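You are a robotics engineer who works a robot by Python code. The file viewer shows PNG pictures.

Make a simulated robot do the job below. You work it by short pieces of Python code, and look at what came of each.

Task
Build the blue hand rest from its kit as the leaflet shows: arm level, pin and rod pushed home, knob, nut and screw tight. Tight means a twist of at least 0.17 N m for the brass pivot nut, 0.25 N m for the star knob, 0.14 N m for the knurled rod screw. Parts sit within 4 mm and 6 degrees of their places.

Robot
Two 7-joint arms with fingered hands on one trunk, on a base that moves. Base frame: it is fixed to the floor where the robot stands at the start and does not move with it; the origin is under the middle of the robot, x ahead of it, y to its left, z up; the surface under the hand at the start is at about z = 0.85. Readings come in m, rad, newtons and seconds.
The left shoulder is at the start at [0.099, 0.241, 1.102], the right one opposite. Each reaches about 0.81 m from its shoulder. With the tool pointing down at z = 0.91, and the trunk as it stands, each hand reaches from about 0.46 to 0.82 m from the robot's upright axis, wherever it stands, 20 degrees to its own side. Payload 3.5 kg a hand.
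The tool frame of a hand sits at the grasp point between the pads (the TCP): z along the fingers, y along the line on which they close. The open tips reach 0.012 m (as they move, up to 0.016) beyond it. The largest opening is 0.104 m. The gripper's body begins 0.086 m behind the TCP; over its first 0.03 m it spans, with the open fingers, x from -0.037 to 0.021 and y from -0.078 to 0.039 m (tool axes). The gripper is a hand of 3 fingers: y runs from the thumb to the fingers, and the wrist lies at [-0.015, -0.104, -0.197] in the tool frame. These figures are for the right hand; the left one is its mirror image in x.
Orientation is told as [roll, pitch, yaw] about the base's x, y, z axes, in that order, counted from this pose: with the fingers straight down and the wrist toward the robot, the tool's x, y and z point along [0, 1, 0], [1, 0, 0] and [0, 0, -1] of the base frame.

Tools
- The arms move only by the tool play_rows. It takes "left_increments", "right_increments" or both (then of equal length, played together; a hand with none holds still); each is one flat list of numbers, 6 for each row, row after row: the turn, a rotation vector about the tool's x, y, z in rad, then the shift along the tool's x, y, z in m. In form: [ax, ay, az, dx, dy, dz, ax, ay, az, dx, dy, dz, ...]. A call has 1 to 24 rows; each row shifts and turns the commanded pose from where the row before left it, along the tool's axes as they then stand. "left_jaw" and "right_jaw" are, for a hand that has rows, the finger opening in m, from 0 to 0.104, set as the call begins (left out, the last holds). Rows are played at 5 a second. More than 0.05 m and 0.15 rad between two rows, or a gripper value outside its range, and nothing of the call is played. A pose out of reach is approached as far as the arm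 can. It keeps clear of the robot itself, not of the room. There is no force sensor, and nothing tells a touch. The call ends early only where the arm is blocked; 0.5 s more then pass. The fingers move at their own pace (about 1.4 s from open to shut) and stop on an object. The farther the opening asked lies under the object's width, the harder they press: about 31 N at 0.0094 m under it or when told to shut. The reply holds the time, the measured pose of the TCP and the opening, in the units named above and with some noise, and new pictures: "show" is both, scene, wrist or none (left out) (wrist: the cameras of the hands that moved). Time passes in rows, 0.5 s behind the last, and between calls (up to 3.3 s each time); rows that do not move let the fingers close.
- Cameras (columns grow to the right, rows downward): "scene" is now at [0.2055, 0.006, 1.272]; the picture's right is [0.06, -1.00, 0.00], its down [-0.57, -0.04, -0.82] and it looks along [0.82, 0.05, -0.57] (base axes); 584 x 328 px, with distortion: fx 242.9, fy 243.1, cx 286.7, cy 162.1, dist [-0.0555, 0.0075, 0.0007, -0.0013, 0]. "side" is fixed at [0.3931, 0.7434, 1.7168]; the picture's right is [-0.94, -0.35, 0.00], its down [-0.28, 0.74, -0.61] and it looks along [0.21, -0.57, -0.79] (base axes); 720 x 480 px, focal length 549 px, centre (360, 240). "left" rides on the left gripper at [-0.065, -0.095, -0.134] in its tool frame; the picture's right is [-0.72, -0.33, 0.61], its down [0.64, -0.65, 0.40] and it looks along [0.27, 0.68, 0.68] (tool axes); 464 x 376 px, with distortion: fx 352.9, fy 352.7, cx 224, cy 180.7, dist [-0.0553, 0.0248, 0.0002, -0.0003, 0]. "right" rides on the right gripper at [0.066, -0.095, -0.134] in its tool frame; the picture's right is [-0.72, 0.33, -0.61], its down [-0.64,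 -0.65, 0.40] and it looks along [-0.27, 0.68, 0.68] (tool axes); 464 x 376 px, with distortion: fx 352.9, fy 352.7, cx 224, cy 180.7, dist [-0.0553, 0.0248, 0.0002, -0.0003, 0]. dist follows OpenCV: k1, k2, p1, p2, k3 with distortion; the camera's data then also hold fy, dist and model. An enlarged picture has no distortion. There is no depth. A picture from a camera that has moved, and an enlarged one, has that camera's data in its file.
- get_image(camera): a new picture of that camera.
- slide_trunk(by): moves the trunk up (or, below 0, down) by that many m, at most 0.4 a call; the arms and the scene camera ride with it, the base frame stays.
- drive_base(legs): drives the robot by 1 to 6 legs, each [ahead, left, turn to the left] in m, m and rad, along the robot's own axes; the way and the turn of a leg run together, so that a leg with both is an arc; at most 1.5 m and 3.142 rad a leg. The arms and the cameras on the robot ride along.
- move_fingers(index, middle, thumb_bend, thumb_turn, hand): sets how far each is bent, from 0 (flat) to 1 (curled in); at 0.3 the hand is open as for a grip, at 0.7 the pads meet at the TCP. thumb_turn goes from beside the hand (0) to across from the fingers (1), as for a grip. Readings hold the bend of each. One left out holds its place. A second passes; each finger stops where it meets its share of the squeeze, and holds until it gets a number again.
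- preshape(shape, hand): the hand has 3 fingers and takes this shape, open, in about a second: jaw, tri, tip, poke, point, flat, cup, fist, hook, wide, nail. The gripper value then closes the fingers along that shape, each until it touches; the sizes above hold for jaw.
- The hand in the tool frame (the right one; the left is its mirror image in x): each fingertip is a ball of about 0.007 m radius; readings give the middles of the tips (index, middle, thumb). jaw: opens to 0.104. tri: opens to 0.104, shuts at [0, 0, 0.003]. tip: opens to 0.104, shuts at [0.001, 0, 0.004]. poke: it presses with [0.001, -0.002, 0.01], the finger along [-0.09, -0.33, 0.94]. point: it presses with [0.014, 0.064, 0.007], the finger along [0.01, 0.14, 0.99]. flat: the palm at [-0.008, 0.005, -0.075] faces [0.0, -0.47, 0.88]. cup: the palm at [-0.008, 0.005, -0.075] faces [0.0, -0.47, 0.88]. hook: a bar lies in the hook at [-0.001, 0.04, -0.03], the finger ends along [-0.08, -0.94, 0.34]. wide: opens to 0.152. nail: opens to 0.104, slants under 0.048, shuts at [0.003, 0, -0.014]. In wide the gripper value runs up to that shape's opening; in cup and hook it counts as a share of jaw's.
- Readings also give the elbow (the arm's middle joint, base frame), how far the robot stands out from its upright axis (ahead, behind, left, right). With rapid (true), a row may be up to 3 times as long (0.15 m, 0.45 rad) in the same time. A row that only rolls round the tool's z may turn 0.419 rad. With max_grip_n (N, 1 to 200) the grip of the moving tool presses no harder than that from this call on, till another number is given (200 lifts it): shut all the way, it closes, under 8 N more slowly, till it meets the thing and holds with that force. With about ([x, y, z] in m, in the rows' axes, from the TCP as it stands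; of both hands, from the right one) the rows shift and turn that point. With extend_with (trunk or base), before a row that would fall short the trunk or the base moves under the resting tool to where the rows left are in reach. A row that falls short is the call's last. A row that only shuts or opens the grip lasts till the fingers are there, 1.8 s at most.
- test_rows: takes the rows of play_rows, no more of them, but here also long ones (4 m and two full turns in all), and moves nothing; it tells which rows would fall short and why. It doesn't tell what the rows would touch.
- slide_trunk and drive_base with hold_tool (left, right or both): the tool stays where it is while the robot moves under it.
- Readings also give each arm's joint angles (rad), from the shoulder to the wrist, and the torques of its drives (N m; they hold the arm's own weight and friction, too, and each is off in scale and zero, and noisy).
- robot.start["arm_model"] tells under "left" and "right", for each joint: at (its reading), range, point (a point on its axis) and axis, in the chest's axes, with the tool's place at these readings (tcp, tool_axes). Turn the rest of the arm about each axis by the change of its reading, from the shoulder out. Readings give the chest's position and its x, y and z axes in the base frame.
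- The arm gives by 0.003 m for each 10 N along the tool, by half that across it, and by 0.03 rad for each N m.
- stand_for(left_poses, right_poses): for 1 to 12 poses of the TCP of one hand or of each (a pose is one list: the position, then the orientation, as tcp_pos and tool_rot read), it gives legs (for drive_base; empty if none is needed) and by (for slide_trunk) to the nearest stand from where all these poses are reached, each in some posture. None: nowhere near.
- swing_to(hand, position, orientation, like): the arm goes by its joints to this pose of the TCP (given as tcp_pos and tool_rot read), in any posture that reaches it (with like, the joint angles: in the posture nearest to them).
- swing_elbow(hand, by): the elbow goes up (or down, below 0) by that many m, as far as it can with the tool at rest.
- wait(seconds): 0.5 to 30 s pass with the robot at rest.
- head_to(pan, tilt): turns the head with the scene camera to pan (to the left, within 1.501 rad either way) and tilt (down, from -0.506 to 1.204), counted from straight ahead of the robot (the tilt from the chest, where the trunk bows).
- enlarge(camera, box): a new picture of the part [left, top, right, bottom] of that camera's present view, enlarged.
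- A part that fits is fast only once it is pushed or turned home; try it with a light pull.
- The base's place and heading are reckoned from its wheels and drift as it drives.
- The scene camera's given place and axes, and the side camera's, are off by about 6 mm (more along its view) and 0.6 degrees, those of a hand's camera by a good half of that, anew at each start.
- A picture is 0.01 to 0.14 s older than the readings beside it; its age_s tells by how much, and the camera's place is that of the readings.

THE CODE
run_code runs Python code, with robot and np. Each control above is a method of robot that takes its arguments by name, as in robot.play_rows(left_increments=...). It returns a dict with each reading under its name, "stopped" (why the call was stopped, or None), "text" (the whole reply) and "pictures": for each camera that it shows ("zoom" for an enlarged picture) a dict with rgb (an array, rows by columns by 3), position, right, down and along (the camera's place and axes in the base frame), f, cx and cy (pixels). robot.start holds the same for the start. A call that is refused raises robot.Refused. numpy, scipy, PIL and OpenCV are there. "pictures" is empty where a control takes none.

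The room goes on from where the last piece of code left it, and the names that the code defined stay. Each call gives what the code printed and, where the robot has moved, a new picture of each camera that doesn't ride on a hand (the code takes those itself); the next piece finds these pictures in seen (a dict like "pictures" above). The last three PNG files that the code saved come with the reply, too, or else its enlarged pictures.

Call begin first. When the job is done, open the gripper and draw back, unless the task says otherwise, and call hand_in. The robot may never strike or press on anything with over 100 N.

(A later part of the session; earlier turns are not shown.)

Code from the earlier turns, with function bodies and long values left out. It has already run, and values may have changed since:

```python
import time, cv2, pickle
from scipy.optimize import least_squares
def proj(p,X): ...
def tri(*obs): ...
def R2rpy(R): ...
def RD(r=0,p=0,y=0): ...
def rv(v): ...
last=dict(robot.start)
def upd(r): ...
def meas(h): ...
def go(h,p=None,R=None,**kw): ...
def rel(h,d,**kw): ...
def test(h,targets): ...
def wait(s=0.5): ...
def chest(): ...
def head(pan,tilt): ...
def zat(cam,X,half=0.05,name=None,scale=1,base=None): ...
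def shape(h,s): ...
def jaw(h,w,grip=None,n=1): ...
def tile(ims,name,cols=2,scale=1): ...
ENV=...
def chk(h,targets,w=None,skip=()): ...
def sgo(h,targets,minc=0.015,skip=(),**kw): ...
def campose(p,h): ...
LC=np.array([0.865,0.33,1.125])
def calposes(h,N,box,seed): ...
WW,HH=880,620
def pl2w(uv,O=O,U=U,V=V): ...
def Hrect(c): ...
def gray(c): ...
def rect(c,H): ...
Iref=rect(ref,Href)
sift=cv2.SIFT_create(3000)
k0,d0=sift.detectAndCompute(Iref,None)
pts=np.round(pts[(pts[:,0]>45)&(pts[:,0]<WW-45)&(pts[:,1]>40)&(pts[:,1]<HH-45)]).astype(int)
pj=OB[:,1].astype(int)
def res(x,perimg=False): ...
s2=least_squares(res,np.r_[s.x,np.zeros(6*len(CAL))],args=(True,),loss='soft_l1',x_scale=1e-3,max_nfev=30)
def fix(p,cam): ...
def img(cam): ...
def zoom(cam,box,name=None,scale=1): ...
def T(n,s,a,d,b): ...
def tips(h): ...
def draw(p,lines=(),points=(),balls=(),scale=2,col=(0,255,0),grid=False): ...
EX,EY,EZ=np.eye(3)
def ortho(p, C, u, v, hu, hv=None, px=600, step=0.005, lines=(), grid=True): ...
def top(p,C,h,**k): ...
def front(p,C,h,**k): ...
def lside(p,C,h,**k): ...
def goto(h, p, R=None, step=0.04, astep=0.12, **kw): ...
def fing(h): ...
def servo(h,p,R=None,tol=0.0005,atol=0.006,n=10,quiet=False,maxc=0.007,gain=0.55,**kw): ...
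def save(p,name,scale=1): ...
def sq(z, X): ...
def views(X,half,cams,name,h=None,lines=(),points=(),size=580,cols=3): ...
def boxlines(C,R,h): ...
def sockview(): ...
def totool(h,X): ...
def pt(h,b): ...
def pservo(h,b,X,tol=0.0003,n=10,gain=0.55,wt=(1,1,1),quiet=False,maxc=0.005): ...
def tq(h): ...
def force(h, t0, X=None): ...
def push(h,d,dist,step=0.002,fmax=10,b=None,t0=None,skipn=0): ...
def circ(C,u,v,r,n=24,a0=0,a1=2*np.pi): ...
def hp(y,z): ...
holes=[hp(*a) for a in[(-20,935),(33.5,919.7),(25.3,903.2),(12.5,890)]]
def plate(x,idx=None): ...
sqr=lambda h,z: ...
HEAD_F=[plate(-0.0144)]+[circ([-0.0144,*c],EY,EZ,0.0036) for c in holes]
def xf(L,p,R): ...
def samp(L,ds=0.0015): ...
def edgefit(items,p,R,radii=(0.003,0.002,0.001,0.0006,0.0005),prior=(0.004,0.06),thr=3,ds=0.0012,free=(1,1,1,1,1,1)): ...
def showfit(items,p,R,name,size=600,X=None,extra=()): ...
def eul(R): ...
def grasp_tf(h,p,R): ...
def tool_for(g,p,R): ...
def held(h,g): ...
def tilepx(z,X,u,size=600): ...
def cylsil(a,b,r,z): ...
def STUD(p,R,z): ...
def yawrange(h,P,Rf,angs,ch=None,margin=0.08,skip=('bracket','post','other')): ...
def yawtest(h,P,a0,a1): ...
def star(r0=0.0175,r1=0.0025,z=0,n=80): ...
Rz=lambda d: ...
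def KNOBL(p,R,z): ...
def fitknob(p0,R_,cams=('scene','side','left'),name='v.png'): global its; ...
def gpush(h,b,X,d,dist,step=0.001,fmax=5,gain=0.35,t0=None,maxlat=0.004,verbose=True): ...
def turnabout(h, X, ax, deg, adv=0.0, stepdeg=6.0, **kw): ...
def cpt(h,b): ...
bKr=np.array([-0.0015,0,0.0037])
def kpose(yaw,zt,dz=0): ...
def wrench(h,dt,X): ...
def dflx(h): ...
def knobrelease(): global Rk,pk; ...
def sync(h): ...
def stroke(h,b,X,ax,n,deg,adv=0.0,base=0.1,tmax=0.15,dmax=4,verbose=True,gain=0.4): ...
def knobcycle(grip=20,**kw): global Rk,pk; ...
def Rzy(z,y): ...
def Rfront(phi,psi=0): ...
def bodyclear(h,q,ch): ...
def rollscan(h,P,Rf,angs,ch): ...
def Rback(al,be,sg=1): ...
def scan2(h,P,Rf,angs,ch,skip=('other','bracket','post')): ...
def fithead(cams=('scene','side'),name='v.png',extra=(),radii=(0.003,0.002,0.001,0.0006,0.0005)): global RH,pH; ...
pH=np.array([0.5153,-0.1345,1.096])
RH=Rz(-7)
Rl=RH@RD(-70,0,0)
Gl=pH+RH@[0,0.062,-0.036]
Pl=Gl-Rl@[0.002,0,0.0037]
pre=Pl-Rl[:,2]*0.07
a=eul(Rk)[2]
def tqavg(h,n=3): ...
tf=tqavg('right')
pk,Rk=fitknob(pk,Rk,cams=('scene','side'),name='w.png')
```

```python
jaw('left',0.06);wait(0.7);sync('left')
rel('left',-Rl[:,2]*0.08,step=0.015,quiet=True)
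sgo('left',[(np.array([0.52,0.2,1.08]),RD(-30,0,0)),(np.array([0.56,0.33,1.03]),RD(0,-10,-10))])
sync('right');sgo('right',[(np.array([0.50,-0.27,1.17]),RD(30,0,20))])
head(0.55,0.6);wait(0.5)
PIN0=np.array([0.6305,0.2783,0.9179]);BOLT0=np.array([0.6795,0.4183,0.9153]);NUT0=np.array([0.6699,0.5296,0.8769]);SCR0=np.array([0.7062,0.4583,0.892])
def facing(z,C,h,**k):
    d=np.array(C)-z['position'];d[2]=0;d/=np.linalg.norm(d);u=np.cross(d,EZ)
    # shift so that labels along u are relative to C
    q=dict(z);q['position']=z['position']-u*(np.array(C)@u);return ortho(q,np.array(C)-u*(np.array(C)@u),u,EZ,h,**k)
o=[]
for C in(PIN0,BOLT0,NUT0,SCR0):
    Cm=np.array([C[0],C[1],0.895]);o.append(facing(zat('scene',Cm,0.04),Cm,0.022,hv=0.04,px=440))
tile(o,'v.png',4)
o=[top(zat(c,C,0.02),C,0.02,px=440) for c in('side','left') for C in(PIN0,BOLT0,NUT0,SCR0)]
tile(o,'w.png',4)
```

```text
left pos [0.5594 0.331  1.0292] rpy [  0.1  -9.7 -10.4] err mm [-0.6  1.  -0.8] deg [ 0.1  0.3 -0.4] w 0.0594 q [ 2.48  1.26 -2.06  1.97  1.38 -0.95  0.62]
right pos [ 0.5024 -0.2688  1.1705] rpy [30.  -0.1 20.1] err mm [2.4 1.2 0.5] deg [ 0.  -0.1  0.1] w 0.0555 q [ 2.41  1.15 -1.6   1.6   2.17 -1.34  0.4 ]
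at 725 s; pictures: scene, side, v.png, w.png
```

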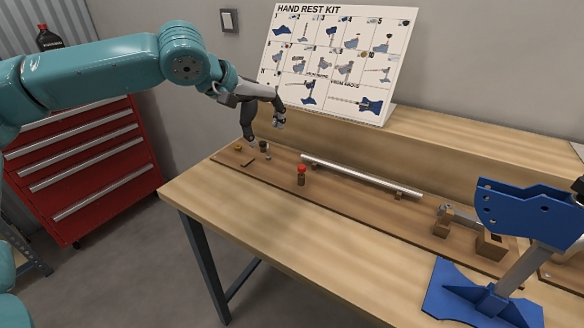

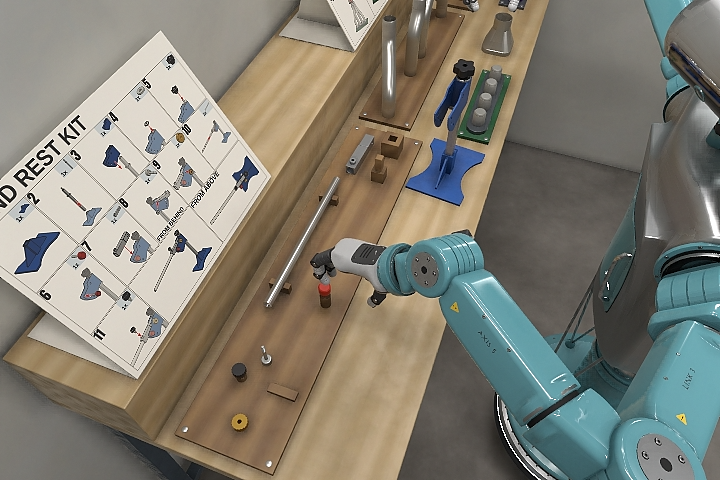

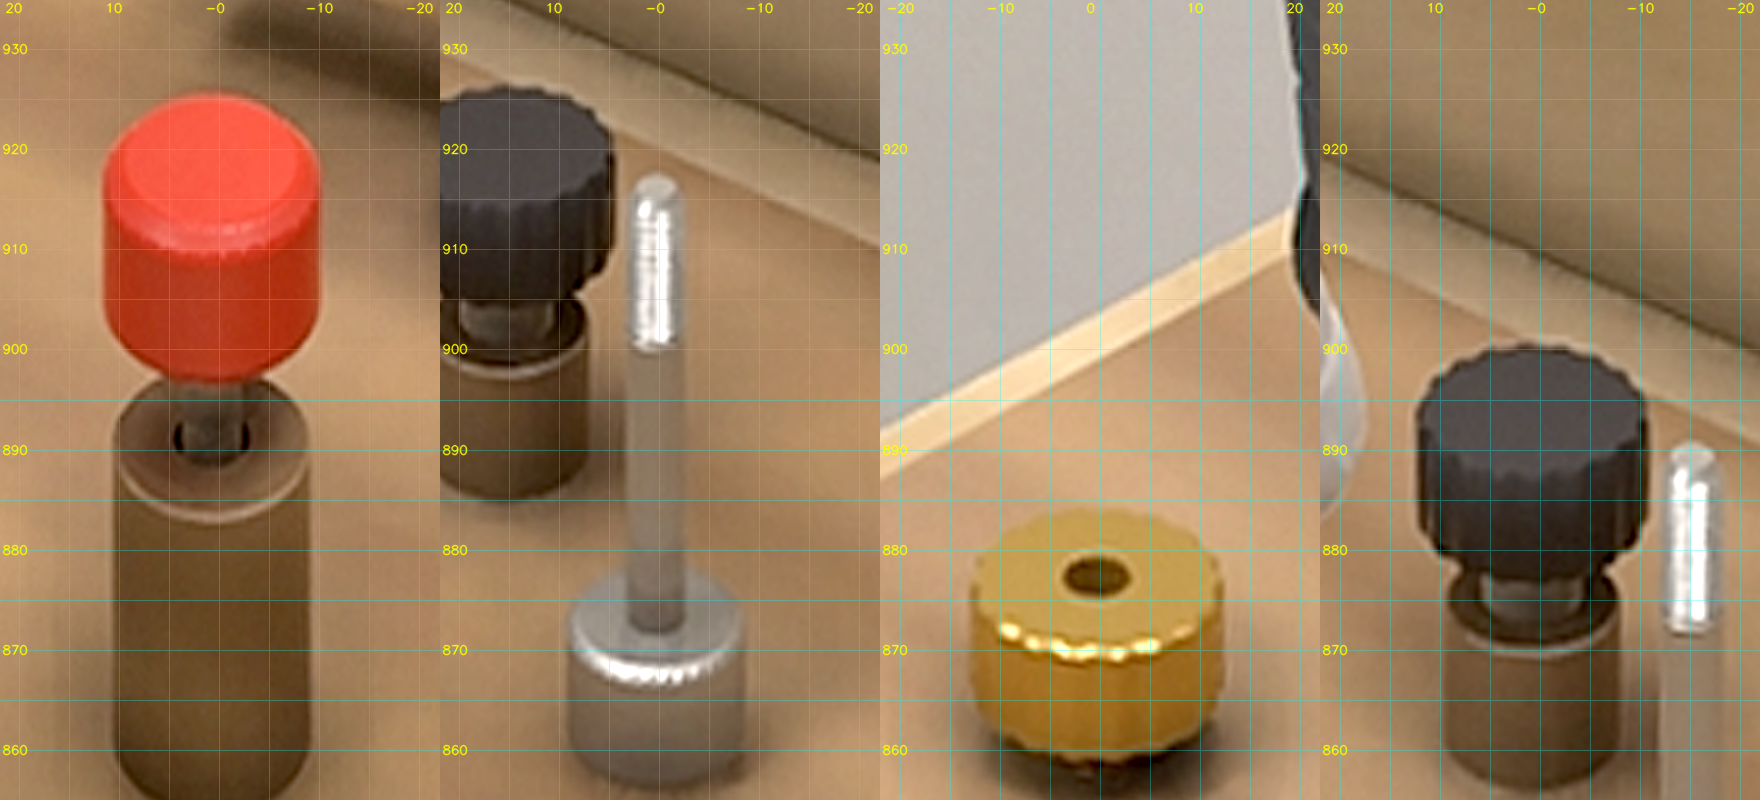

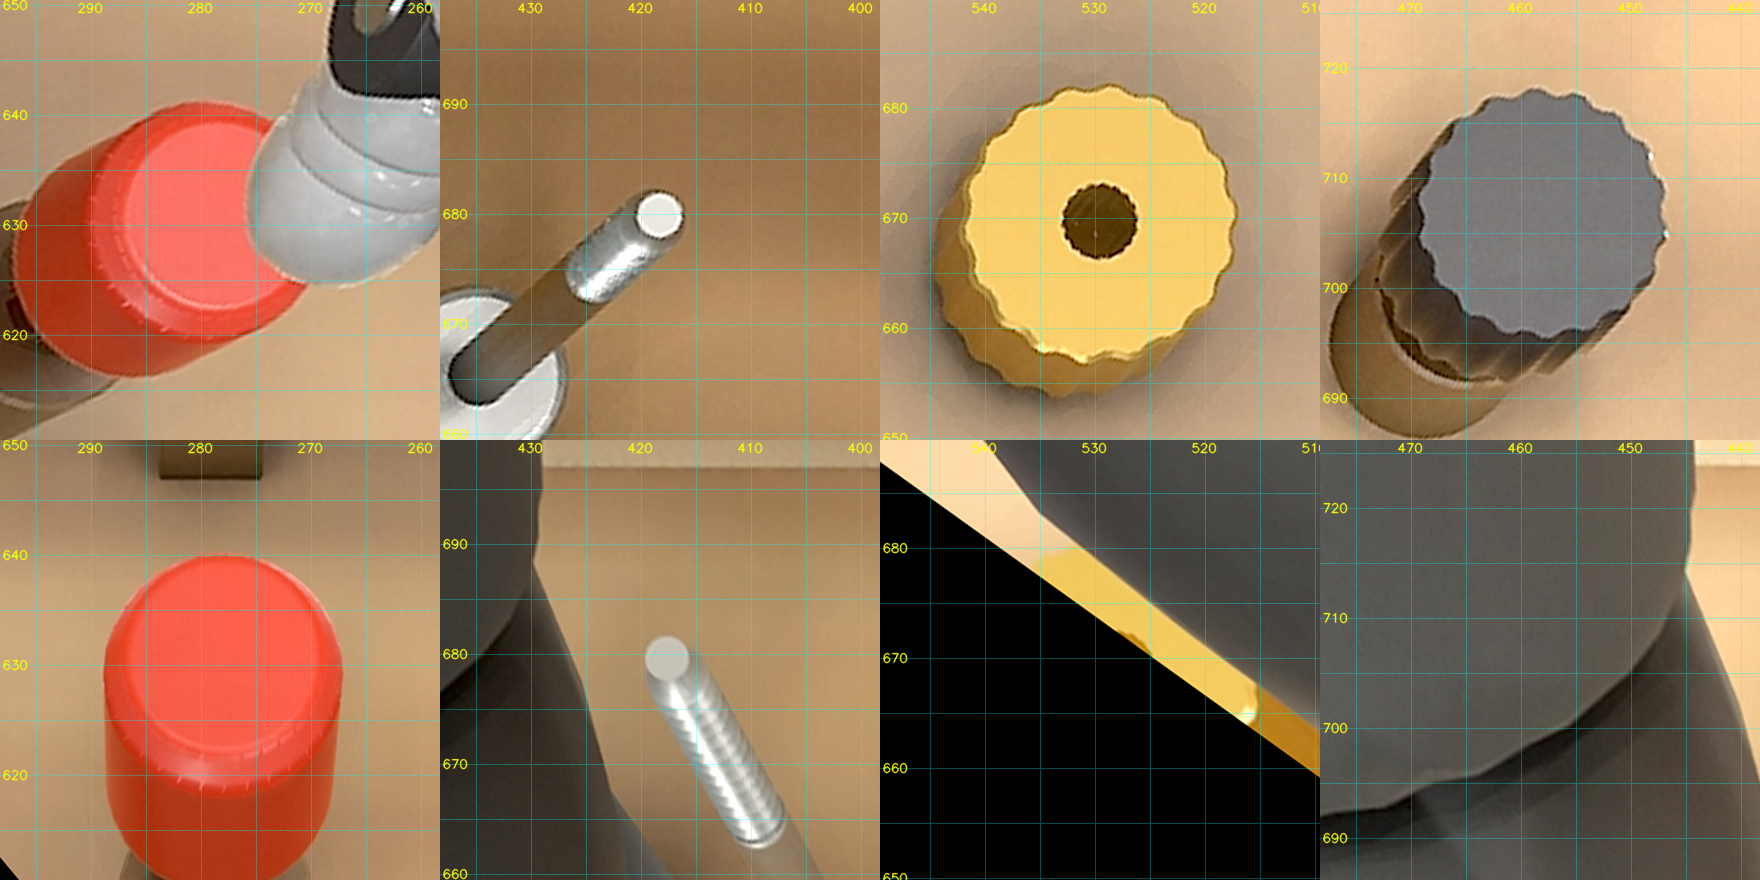

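```python
head(-0.15,0.4);wait(0.5)
def fithead(cams=('scene','side'),name='v.png',extra=(),radii=(0.002,0.001,0.0006,0.0005),tilt=0.004,pp=0.003):
    global pH,RH,itsH
    HS=[plate(-0.0144,[0,1,2]),plate(0.0144,[0,1,2]),plate(-0.0114,[0,1,2]),plate(0.0114,[0,1,2])]
    itsH=[(zat(c,pH+RH@[0,0.045,-0.035],0.05),{'side':HS}.get(c,HEAD_F)) for c in cams]
    pH,RH,q=edgefit(itsH,pH,RH,radii=radii,prior=(pp,np.array([tilt,tilt,0.05])));print('head',pH,eul(RH),q)
    if name: showfit(itsH,pH,RH,name,X=pH+RH@[0,0.045,-0.03],size=800,extra=extra)
pk,Rk=fitknob(pk,Rk,cams=('scene','side'),name=None)
pH=pk-[0,0,0.0275];RH=rv([-0.005,0,0])@Rz(-8);fithead(pp=0.0002,tilt=0.001)
psi=eul(RH)[2]
H1=pH+RH@[-0.0144,*holes[1]];print(H1)
c0,Rc0=chest();angs=list(range(-60,181,15));print(angs)
for dx in(0,-0.05,-0.1):
    print(dx,[rollscan('left',H1-RH[:,0]*d,lambda a:Rfront(a,psi),angs,(c0+[dx,0,0],Rc0)) for d in(0.065,0.012)])
```

```text
knob [ 0.5144 -0.1346  1.1235] [ 0.5152 -0.1338  1.1236] [-0.69 -0.38 21.48] (213, 0.14)
head [ 0.5153 -0.1338  1.0955] [-0.26 -0.21 -6.99] (496, 0.14)
[ 0.5113 -0.0493  1.0659]
[-60, -45, -30, -15, 0, 15, 30, 45, 60, 75, 90, 105, 120, 135, 150, 165, 180]
0 ['..#####..........', '#################']
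-0.05 ['################.', '#################']
-0.1 ['#################', '#################']
at 727 s; pictures: scene, side, v.png
```

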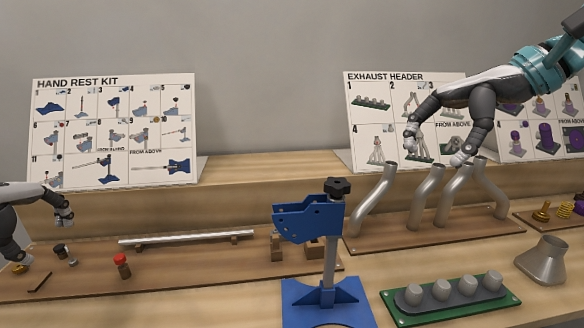

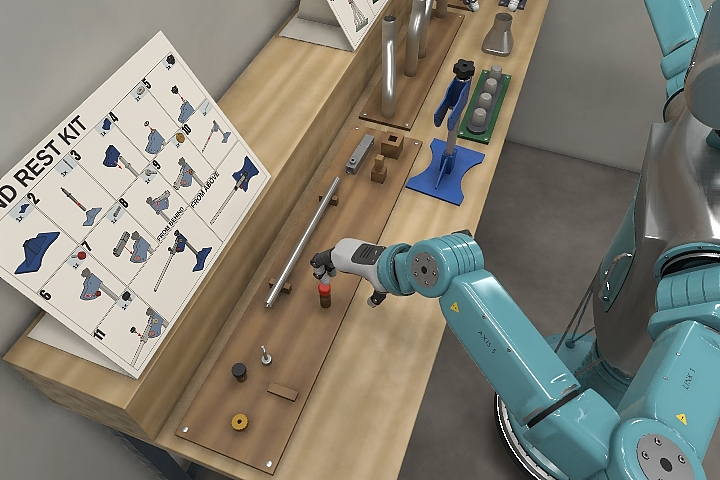

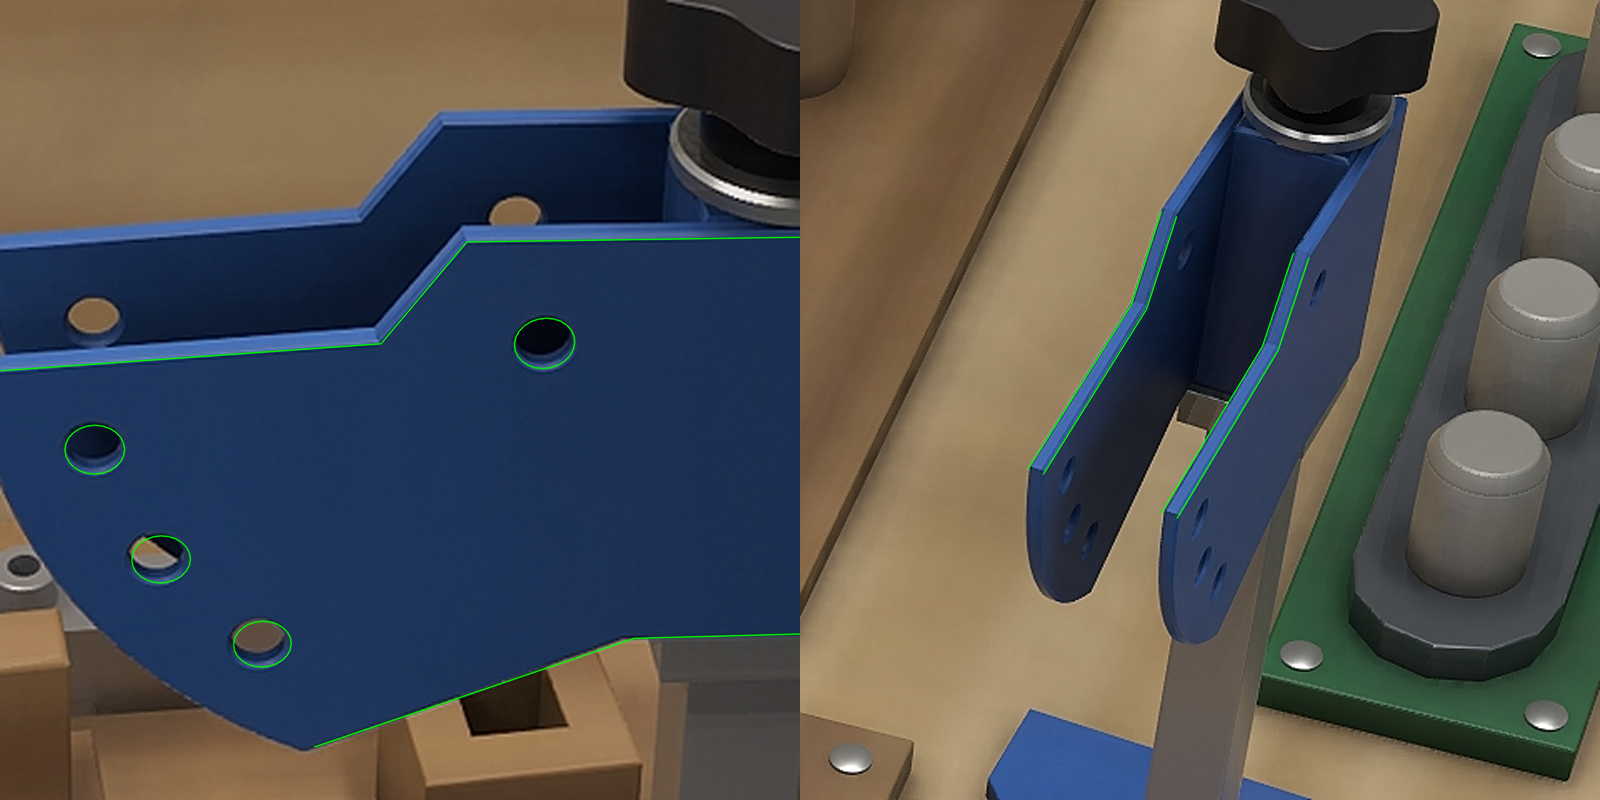

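```python
head(0.5,0.6);sync('left')
shape('left','tri');jaw('left',0.042);wait(0.7);fing('left')
Rg=RD(0,0,-25);bP=np.array([0.0,0.0015,0.003])
PIN0=np.array([0.6308,0.2780,0.9183])
Pg=PIN0-[0,0,0.0058]-Rg@bP
if sgo('left',[(Pg+[0,0,0.05],Rg)]):
    go('left',Pg+[0,0,0.0],Rg,step=0.008);servo('left',Pg,Rg,n=5)
PL=[circ([0,0,0],EX,EY,0.0087)]
z=zat('left',PIN0,0.035);p2,_,q=edgefit([(z,PL)],PIN0,np.eye(3),free=(1,1,0,0,0,0));print(totool('left',p2),q)
tile([draw(sq(z,PIN0),xf(PL,p2,np.eye(3)),balls=[(t,0.007) for t in tips('left')]),draw(sq(zat('scene',PIN0,0.03),PIN0),balls=[(t,0.007) for t in tips('left')],scale=2.3)],'v.png')
```

```text
left w 0.0421 tips [ -8.7  28.7   3.7   8.6  28.3   4.1  -0.3 -28.5   3.9] bend [0.54, 0.54, 0.54, 1.0]
left pos [0.6311 0.2773 0.9675] rpy [  0.1   0.1 -24.8] err mm [ 1.7 -1.3  2. ] deg [0.1 0.  0.2] w 0.0421 q [ 2.22  0.9  -2.    1.54  1.73 -0.86  0.18]
left pos [0.63   0.2783 0.9161] rpy [  0.1  -0.1 -24.5] err mm [ 0.6 -0.3  0.6] deg [ 0.  -0.1  0.5] w 0.0421 q [ 2.13  0.91 -2.04  1.56  1.65 -0.74  0.22]
left at [0.6296 0.2789 0.916 ] off mm [0.16 0.27 0.5 ] deg [-0.05 -0.1   0.08] cmd off [-0.7  0.2 -0.7] n 4
[-0.0003  0.0034 -0.0023] (12, 0.21)
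at 737 s; pictures: scene, side, v.png
```

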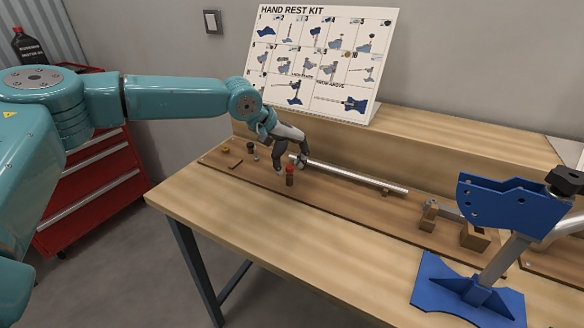

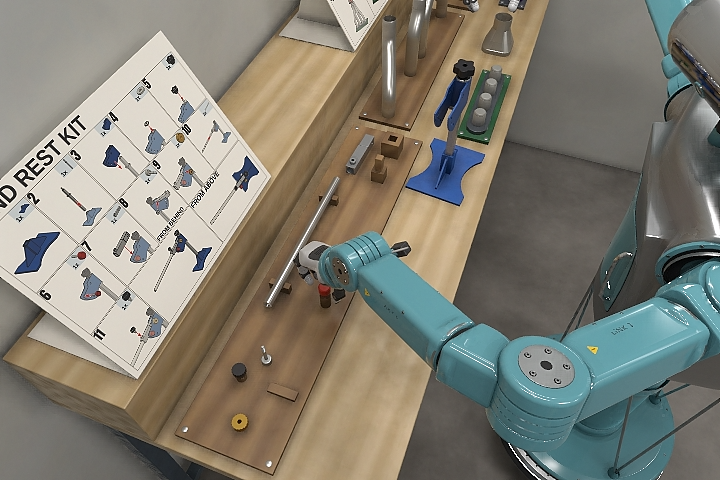

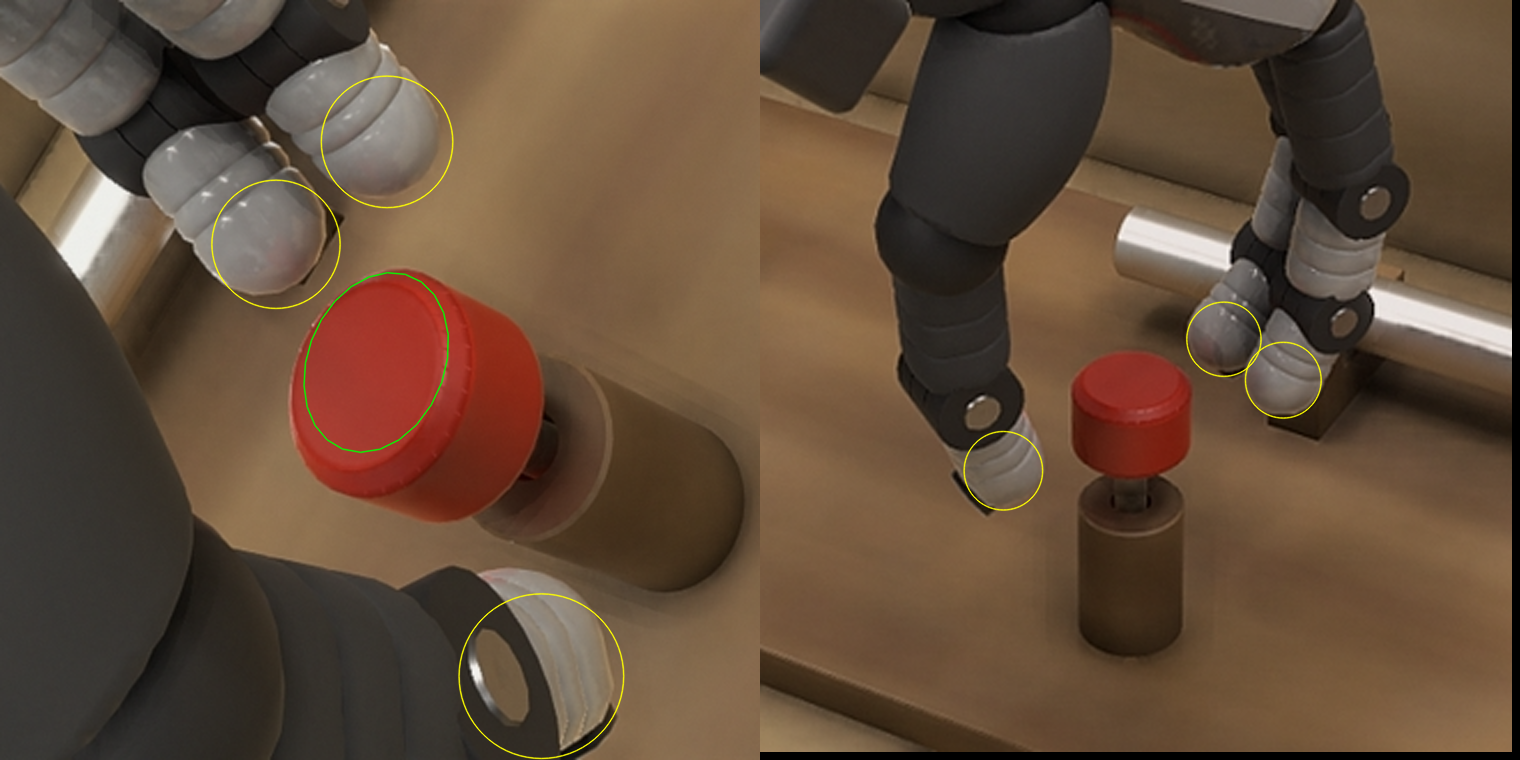

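```python
t0=tq('left');jaw('left',0.0,grip=20);wait(0.7);fing('left')
push('left',[0,0,1],0.045,0.009,fmax=8,t0=t0);fing('left')
rel('left',[0,0,0.04],step=0.015,quiet=True);wait(0.5)
def cylmodel(segs,rings=()):
    # body of revolution about local z: segs (z0,z1,r), rings (z,r) drawn whole
    def f(p,R,z):
        L=[]
        for z0,z1,r in segs: L+=[(l-p)@R for l in cylsil(p+R@[0,0,z0],p+R@[0,0,z1],r,z)]
        return L+[circ([0,0,zz],EX,EY,r) for zz,r in rings]
    return f
PINM=cylmodel([(-0.003,-0.0135,0.0108),(-0.018,-0.053,0.003)])
p0=pt('left',[0,0.002,-0.0025])
its=[(zat(c,p0-[0,0,0.028],0.04),PINM) for c in('scene','side','left')]
pp,Rp_,q=edgefit(its,p0,np.eye(3),radii=(0.003,0.002,0.001,0.0005),prior=(np.array([0.003,0.003,0.0001]),0.1));print(p0,pp,eul(Rp_),q)
showfit(its,pp,Rp_,'v.png',X=p0-[0,0,0.028],extra=[circ(pp+Rp_@[0,0,-0.057],EX,EY,0.002),circ(pp,EX,EY,0.0087)])
```

```text
left w 0.0134 tips [ -9.1  12.1   4.5   8.7  13.2   3.8  -0.1 -17.    3.9] bend [0.66, 0.65, 0.64, 1.0]
9.0 [629.2 278.6 925.9] lag [ 0.5 -0.2  2.1] F [ 0.4 -0.4 -0.7]
18.0 [628.4 279.3 932.9] lag [-0.3  0.5  0.1] F [ 1.  -0.7 -1.3]
27.0 [630.1 278.  942.8] lag [ 1.4 -0.8  1. ] F [-0.7  0.4  0.5]
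36.0 [629.4 278.2 952.5] lag [ 0.7 -0.6  1.7] F [ 1.4 -0.7 -1.9]
45.0 [630.8 277.6 960.3] lag [ 2.1 -1.2  0.5] F [-0.  -0.1 -0.1]
left w 0.0124 tips [ -9.1  12.1   4.5   7.7  13.2   3.5   0.4 -15.    2.3] bend [0.66, 0.65, 0.64, 1.0]
[0.6332 0.2764 1.0035] [0.6333 0.2782 1.0035] [-4.11 -0.88  0.12] (108, 0.12)
at 745 s; pictures: scene, side, v.png
```

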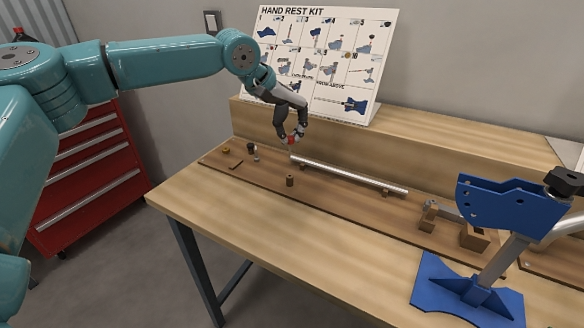

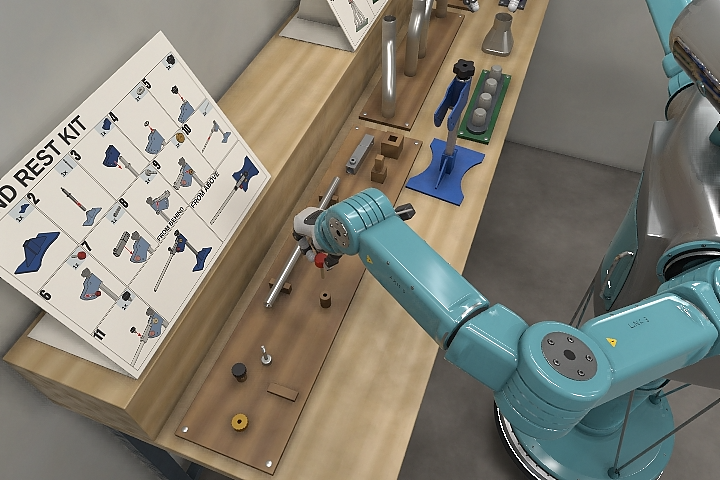

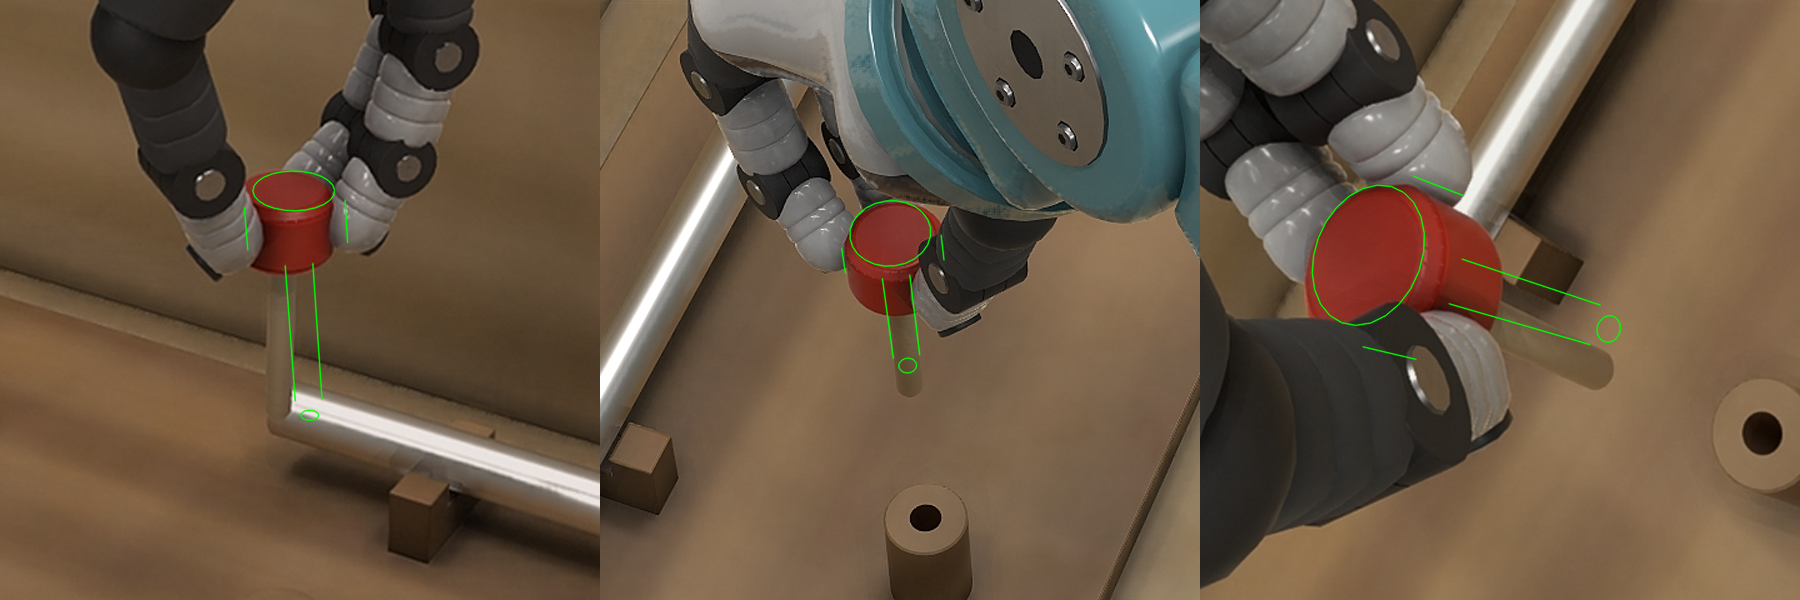

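```python
def mtri(zs,Xc,pts,size=600): return tri(*[tilepx(z,Xc,u,size) for z,u in zip(zs,pts) if u is not None])
def Rax(a,R_=np.eye(3)):
    a=np.array(a,float)/np.linalg.norm(a);z=R_[:,2];w=np.cross(z,a);s=np.linalg.norm(w)
    return (rv(w/s*np.arctan2(s,z@a)) if s>1e-9 else np.eye(3))@R_
Xc=p0-[0,0,0.028];zs=[z for z,_ in its]
A,e=mtri(zs,Xc,[(290,190),(292,236),(168,256)]);print(A,e)
Bt,e=mtri(zs,Xc,[(281,427),(309,387),(399,371)]);print(Bt,e,np.linalg.norm(A-Bt))
pp,Rp_,q=edgefit(its,A,Rax(A-Bt),radii=(0.0007,0.0005),prior=(0.0005,0.02),thr=2);print(pp,eul(Rp_),q)
showfit(its,pp,Rp_,'v.png',X=Xc,extra=[circ(pp+Rp_@[0,0,-0.057],EX,EY,0.002),circ(pp,EX,EY,0.0087)])
gP=grasp_tf('left',pp,Rp_);print(gP[0],gP[1][:,2])
n=RH[:,0]
for phi in(0,20,40):
    Rf=Rfront(phi,psi);Pf=H1-n*0.068
    way=[(np.array([0.55,0.2,1.04]),RD(-30,-30,-10)),(np.array([0.50,0.08,1.065]),Rfront(70,-15)),(Pf+[0.01,0.06,0],Rf),(Pf,Rf),(H1-n*0.010,Rf)]
    print(phi,test('left',way)[:400],chk('left',way[:-1]))
```

```text
[0.6327 0.2786 1.0036] [0.0002, 0.0003, 0.0003]
[0.6318 0.2795 0.9447] [0.0015, 0.001, 0.0013] 0.05891078603840876
[0.6323 0.2787 1.0036] [ 1.51  1.46 -0.  ] (166, 0.25)
[ 0.0017  0.0002 -0.0026] [-0.0122  0.0341 -0.9993]
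0 left hand would fall short: row 4 (row 4: the arm would meet the robot's body; short by 0.011 m and 0.0 rad; another posture of the arm reaches the last pose; with extend_with the robot looks for a place from which the rows are in reach)
left fingertips at the last pose, as now bent (base frame): [[0.506, -0.058, 1.078], [0.508, -0.041, 1.079], [0.507, -0.049, 1.051]] ((0.03, 'table', 18), True)
20 every row is in reach
left fingertips at the last pose, as now bent (base frame): [[0.506, -0.062, 1.075], [0.508, -0.046, 1.081], [0.507, -0.044, 1.052]] ((0.034, 'bracket', 0), True)
40 every row is in reach
left fingertips at the last pose, as now bent (base frame): [[0.506, -0.064, 1.07], [0.507, -0.052, 1.082], [0.508, -0.04, 1.055]] ((0.034, 'bracket', 0), False)
at 745 s; pictures: scene, side, v.png
```

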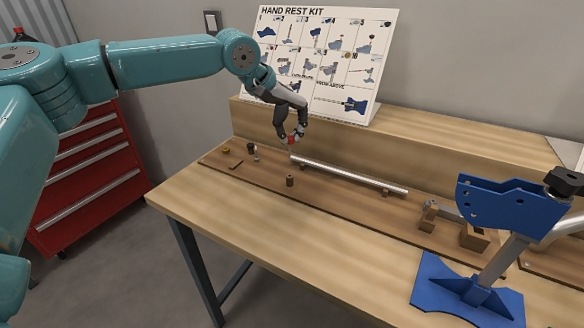

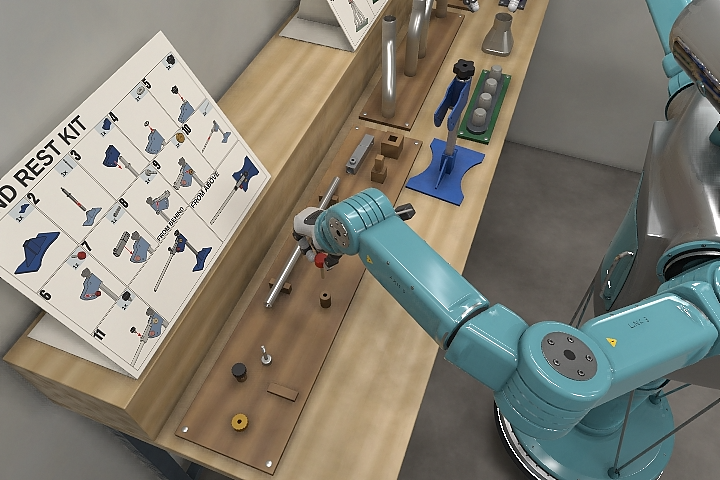

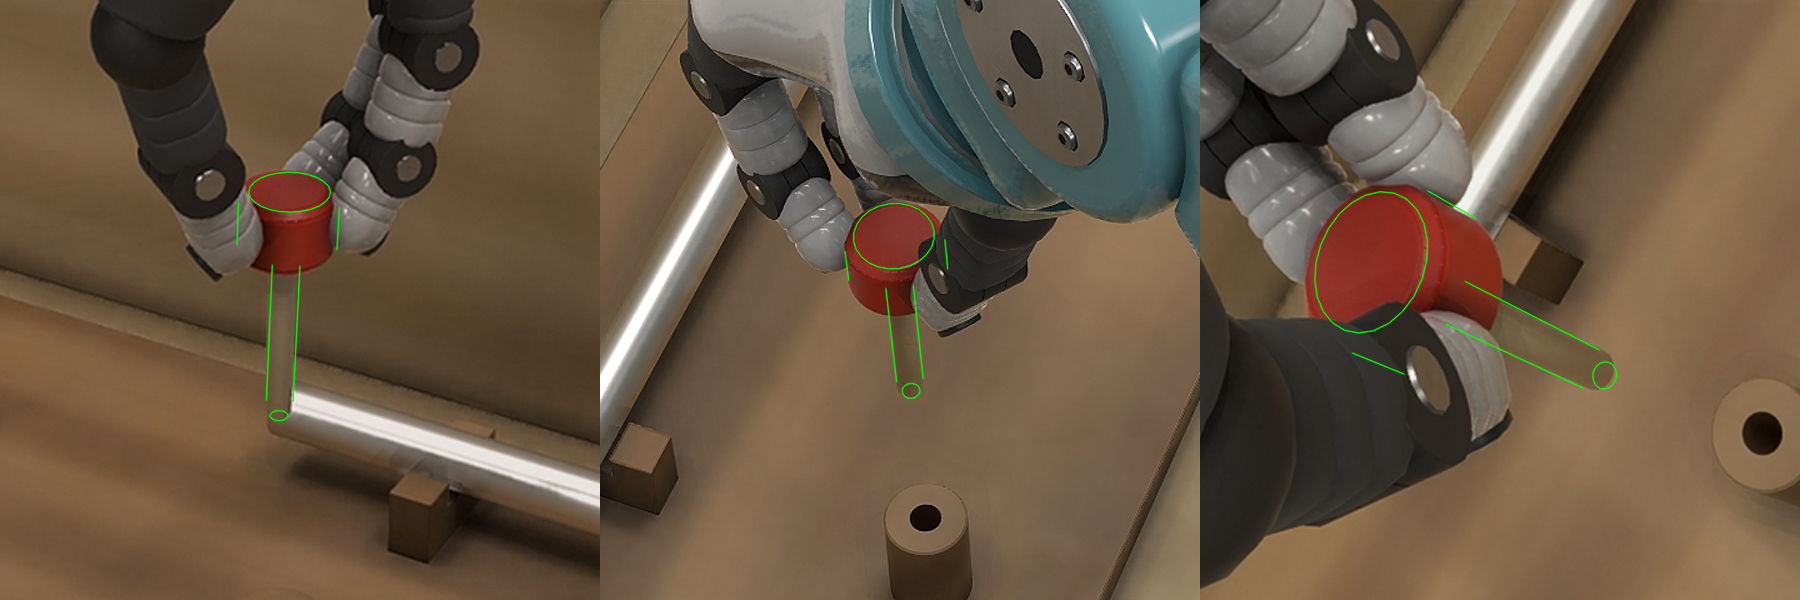

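```python
LP=s2.x[24:24+3*len(pts)].reshape(-1,3).copy()
cnt=np.bincount(pj,minlength=len(pts))
def leafobs(c,Tw):
    # leaflet correspondences in picture c; Tw maps true -> reading frame
    g=np.array([[0,0],[WW,0],[WW,HH],[0,HH]],float)
    H=cv2.getPerspectiveTransform(g.astype(np.float32),proj(c,Tw(pl2w(g))).astype(np.float32))
    I=rect(c,H);k,d=sift.detectAndCompute(I,None)
    ms=[m for m,n_ in cv2.BFMatcher().knnMatch(d0,d,k=2) if m.distance<0.85*n_.distance and np.linalg.norm(np.array(k0[m.queryIdx].pt)-k[m.trainIdx].pt)<90]
    H2,inl=cv2.findHomography(np.float32([k0[m.queryIdx].pt for m in ms]),np.float32([k[m.trainIdx].pt for m in ms]),cv2.RANSAC,2.5)
    H=H@H2;I=rect(c,H);A=cv2.GaussianBlur(Iref,(0,0),1.5);B=cv2.GaussianBlur(I,(0,0),0.7);out=[]
    for j,(x,y) in enumerate(pts):
        w=20;s=6
        if cnt[j]<8 or (I[y-w-s:y+w+s+1,x-w-s:x+w+s+1]==0).sum()>20: continue
        M=cv2.matchTemplate(B[y-w-s:y+w+s+1,x-w-s:x+w+s+1],A[y-w:y+w+1,x-w:x+w+1],cv2.TM_CCOEFF_NORMED);yy,xx=np.unravel_index(M.argmax(),M.shape)
        if M.max()<0.88 or not(0<yy<2*s and 0<xx<2*s): continue
        dx=0.5*(M[yy,xx-1]-M[yy,xx+1])/(M[yy,xx-1]-2*M[yy,xx]+M[yy,xx+1]);dy=0.5*(M[yy-1,xx]-M[yy+1,xx])/(M[yy-1,xx]-2*M[yy,xx]+M[yy+1,xx])
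        u=H@np.array([x+xx-s+dx,y+yy-s+dy,1]);out.append((j,u[0]/u[2],u[1]/u[2]))
    return np.array(out)
DR=np.zeros(3)   # drift: true -> reading frame (dx,dy,dpsi about WC)
WC=np.array([0.515,-0.1,0])
def t2r(X,D=None):
    D=DR if D is None else D;return (np.array(X)-WC)@rv([0,0,D[2]]).T+WC+[D[0],D[1],0]
_fix0=fix
def fix(p,cam):
    q=_fix0(p,cam)
    if cam=='side':
        Q=rv([0,0,DR[2]]);q['position']=t2r(q['position'])
        for k in('right','down','along'): q[k]=Q@q[k]
    return q
def recal(apply=True):
    global DR
    pt_=last['head pan, tilt'];obs=[]
    for hp_ in((0.0,0.4),(0.3,0.35)):
        head(*hp_);wait(0.5);z=zat('scene',t2r(LC),0.16);o=leafobs(z,t2r);obs.append((z,o))
    f=lambda D:np.concatenate([(proj(z,t2r(LP[o[:,0].astype(int)],D))-o[:,1:]).ravel() for z,o in obs])
    s=least_squares(f,DR,loss='soft_l1',f_scale=0.3,x_scale=1e-3);print('drift',s.x*1000,'rms',np.sqrt((s.fun**2).mean()).round(2),[len(o) for _,o in obs])
    if apply: DR=s.x
    head(*pt_)
def drive(legs,**kw):
    r=upd(robot.drive_base(legs=legs,**kw));wait(1);sync('left');sync('right');print(last['robot x, y, heading'],last['chest position'])
sgo('left',[(np.array([0.58,0.22,0.99]),RD(-30,-30,-10))])
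recal(False)
drive([[-0.06,0,0]]);recal()
head(-0.15,0.4);wait(0.5)
pk,Rk=fitknob(t2r(pk),Rk,cams=('scene','side'),name='w.png')
```

```text
left pos [0.5805 0.219  0.9917] rpy [-29.9 -30.1 -10. ] err mm [ 0.5 -1.   1.7] deg [ 0.1 -0.1  0. ] w 0.0123 q [ 1.91  1.29 -1.82  2.03  0.92 -0.21  1.12]
drift [-0.6483 -0.0868 -0.512 ] rms 0.13 [85, 70]
[-0.0625, -0.0031, -0.001] [0.0155, 0.0009, 1.1136]
drift [0.0803 0.0631 0.5452] rms 0.1 [81, 72]
knob [ 0.5153 -0.1338  1.1236] [ 0.5153 -0.1337  1.1236] [-0.13 -0.13 21.46] (213, 0.15)
at 760 s; pictures: scene, side, w.png
```

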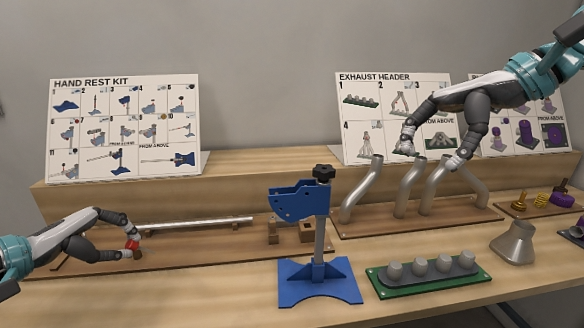

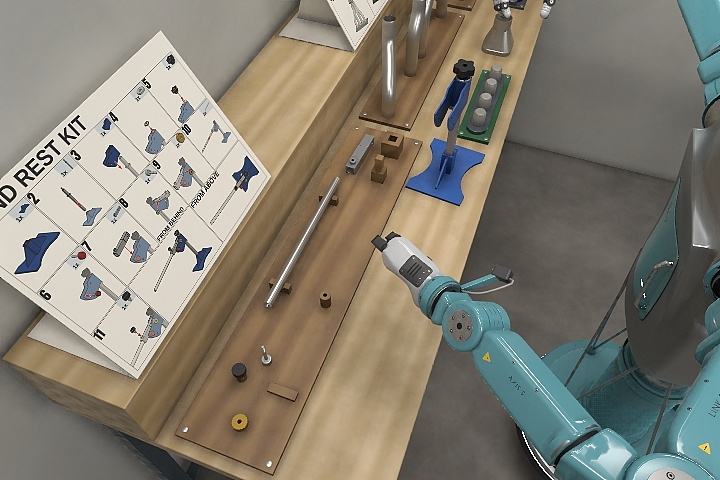

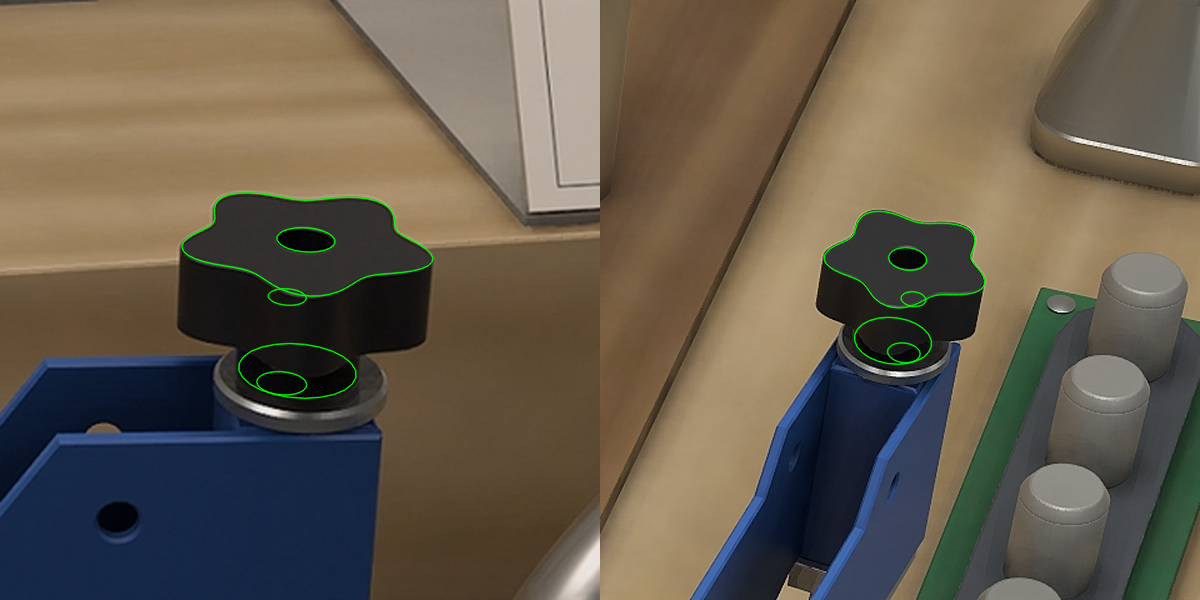

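```python
pH=pk-[0,0,0.028];fithead(pp=0.0002,tilt=0.001,name=None)
Rr=RH@RD(85,0,0);Gr=pH+RH@[0,0.034,-0.038];Pr=Gr-Rr@[-0.002,0,0.0037]
jaw('right',0.06,grip=200)
pre=Pr-Rr[:,2]*0.09
if sgo('right',[(pre+[0,-0.02,0.02],Rr),(pre,Rr)]):
    print(chk('right',[(Pr,Rr)],skip=('bracket','post')),test('right',[(Pr,Rr)])[:200])
    go('right',Pr,Rr,step=0.012);servo('right',Pr,Rr,n=5,tol=0.0007)
Z=views(Gr,0.05,['scene','side','right'],'v.png','right');fing('left')
```

```text
head [ 0.5154 -0.1336  1.0956] [-0.25 -0.36 -6.93] (487, 0.13)
right pos [ 0.5075 -0.1912  1.0681] rpy [84.8 -0.2 -7.1] err mm [-0.9  1.2  0.1] deg [ 0.   0.2 -0.2] w 0.0584 q [ 1.54  1.31 -1.37  1.98  2.71 -0.14  0.29]
((0.093, 'pipes', 6), True) every row is in reach
right fingertips at the last pose, as now bent (base frame): [[0.556, -0.103, 1.066], [0.556, -0.105, 1.049], [0.481, -0.097, 1.06]]
right pos [ 0.5179 -0.1037  1.059 ] rpy [84.8 -0.2 -7. ] err mm [-1.4 -0.2 -0.8] deg [ 0.   0.2 -0.1] w 0.0584 q [ 1.88  1.07 -1.82  2.02  2.5   0.18  0.56]
right at [ 0.5193 -0.1034  1.0602] off mm [0.02 0.05 0.36] deg [-0.07  0.21 -0.12] cmd off [0.8 0.1 0.5] n 1
left w 0.0108 tips [ -8.4  12.5   4.    8.3  12.4   3.5  -1.  -15.5   2.9] bend [0.66, 0.66, 0.65, 1.0]
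at 766 s; pictures: scene, side, v.png
```

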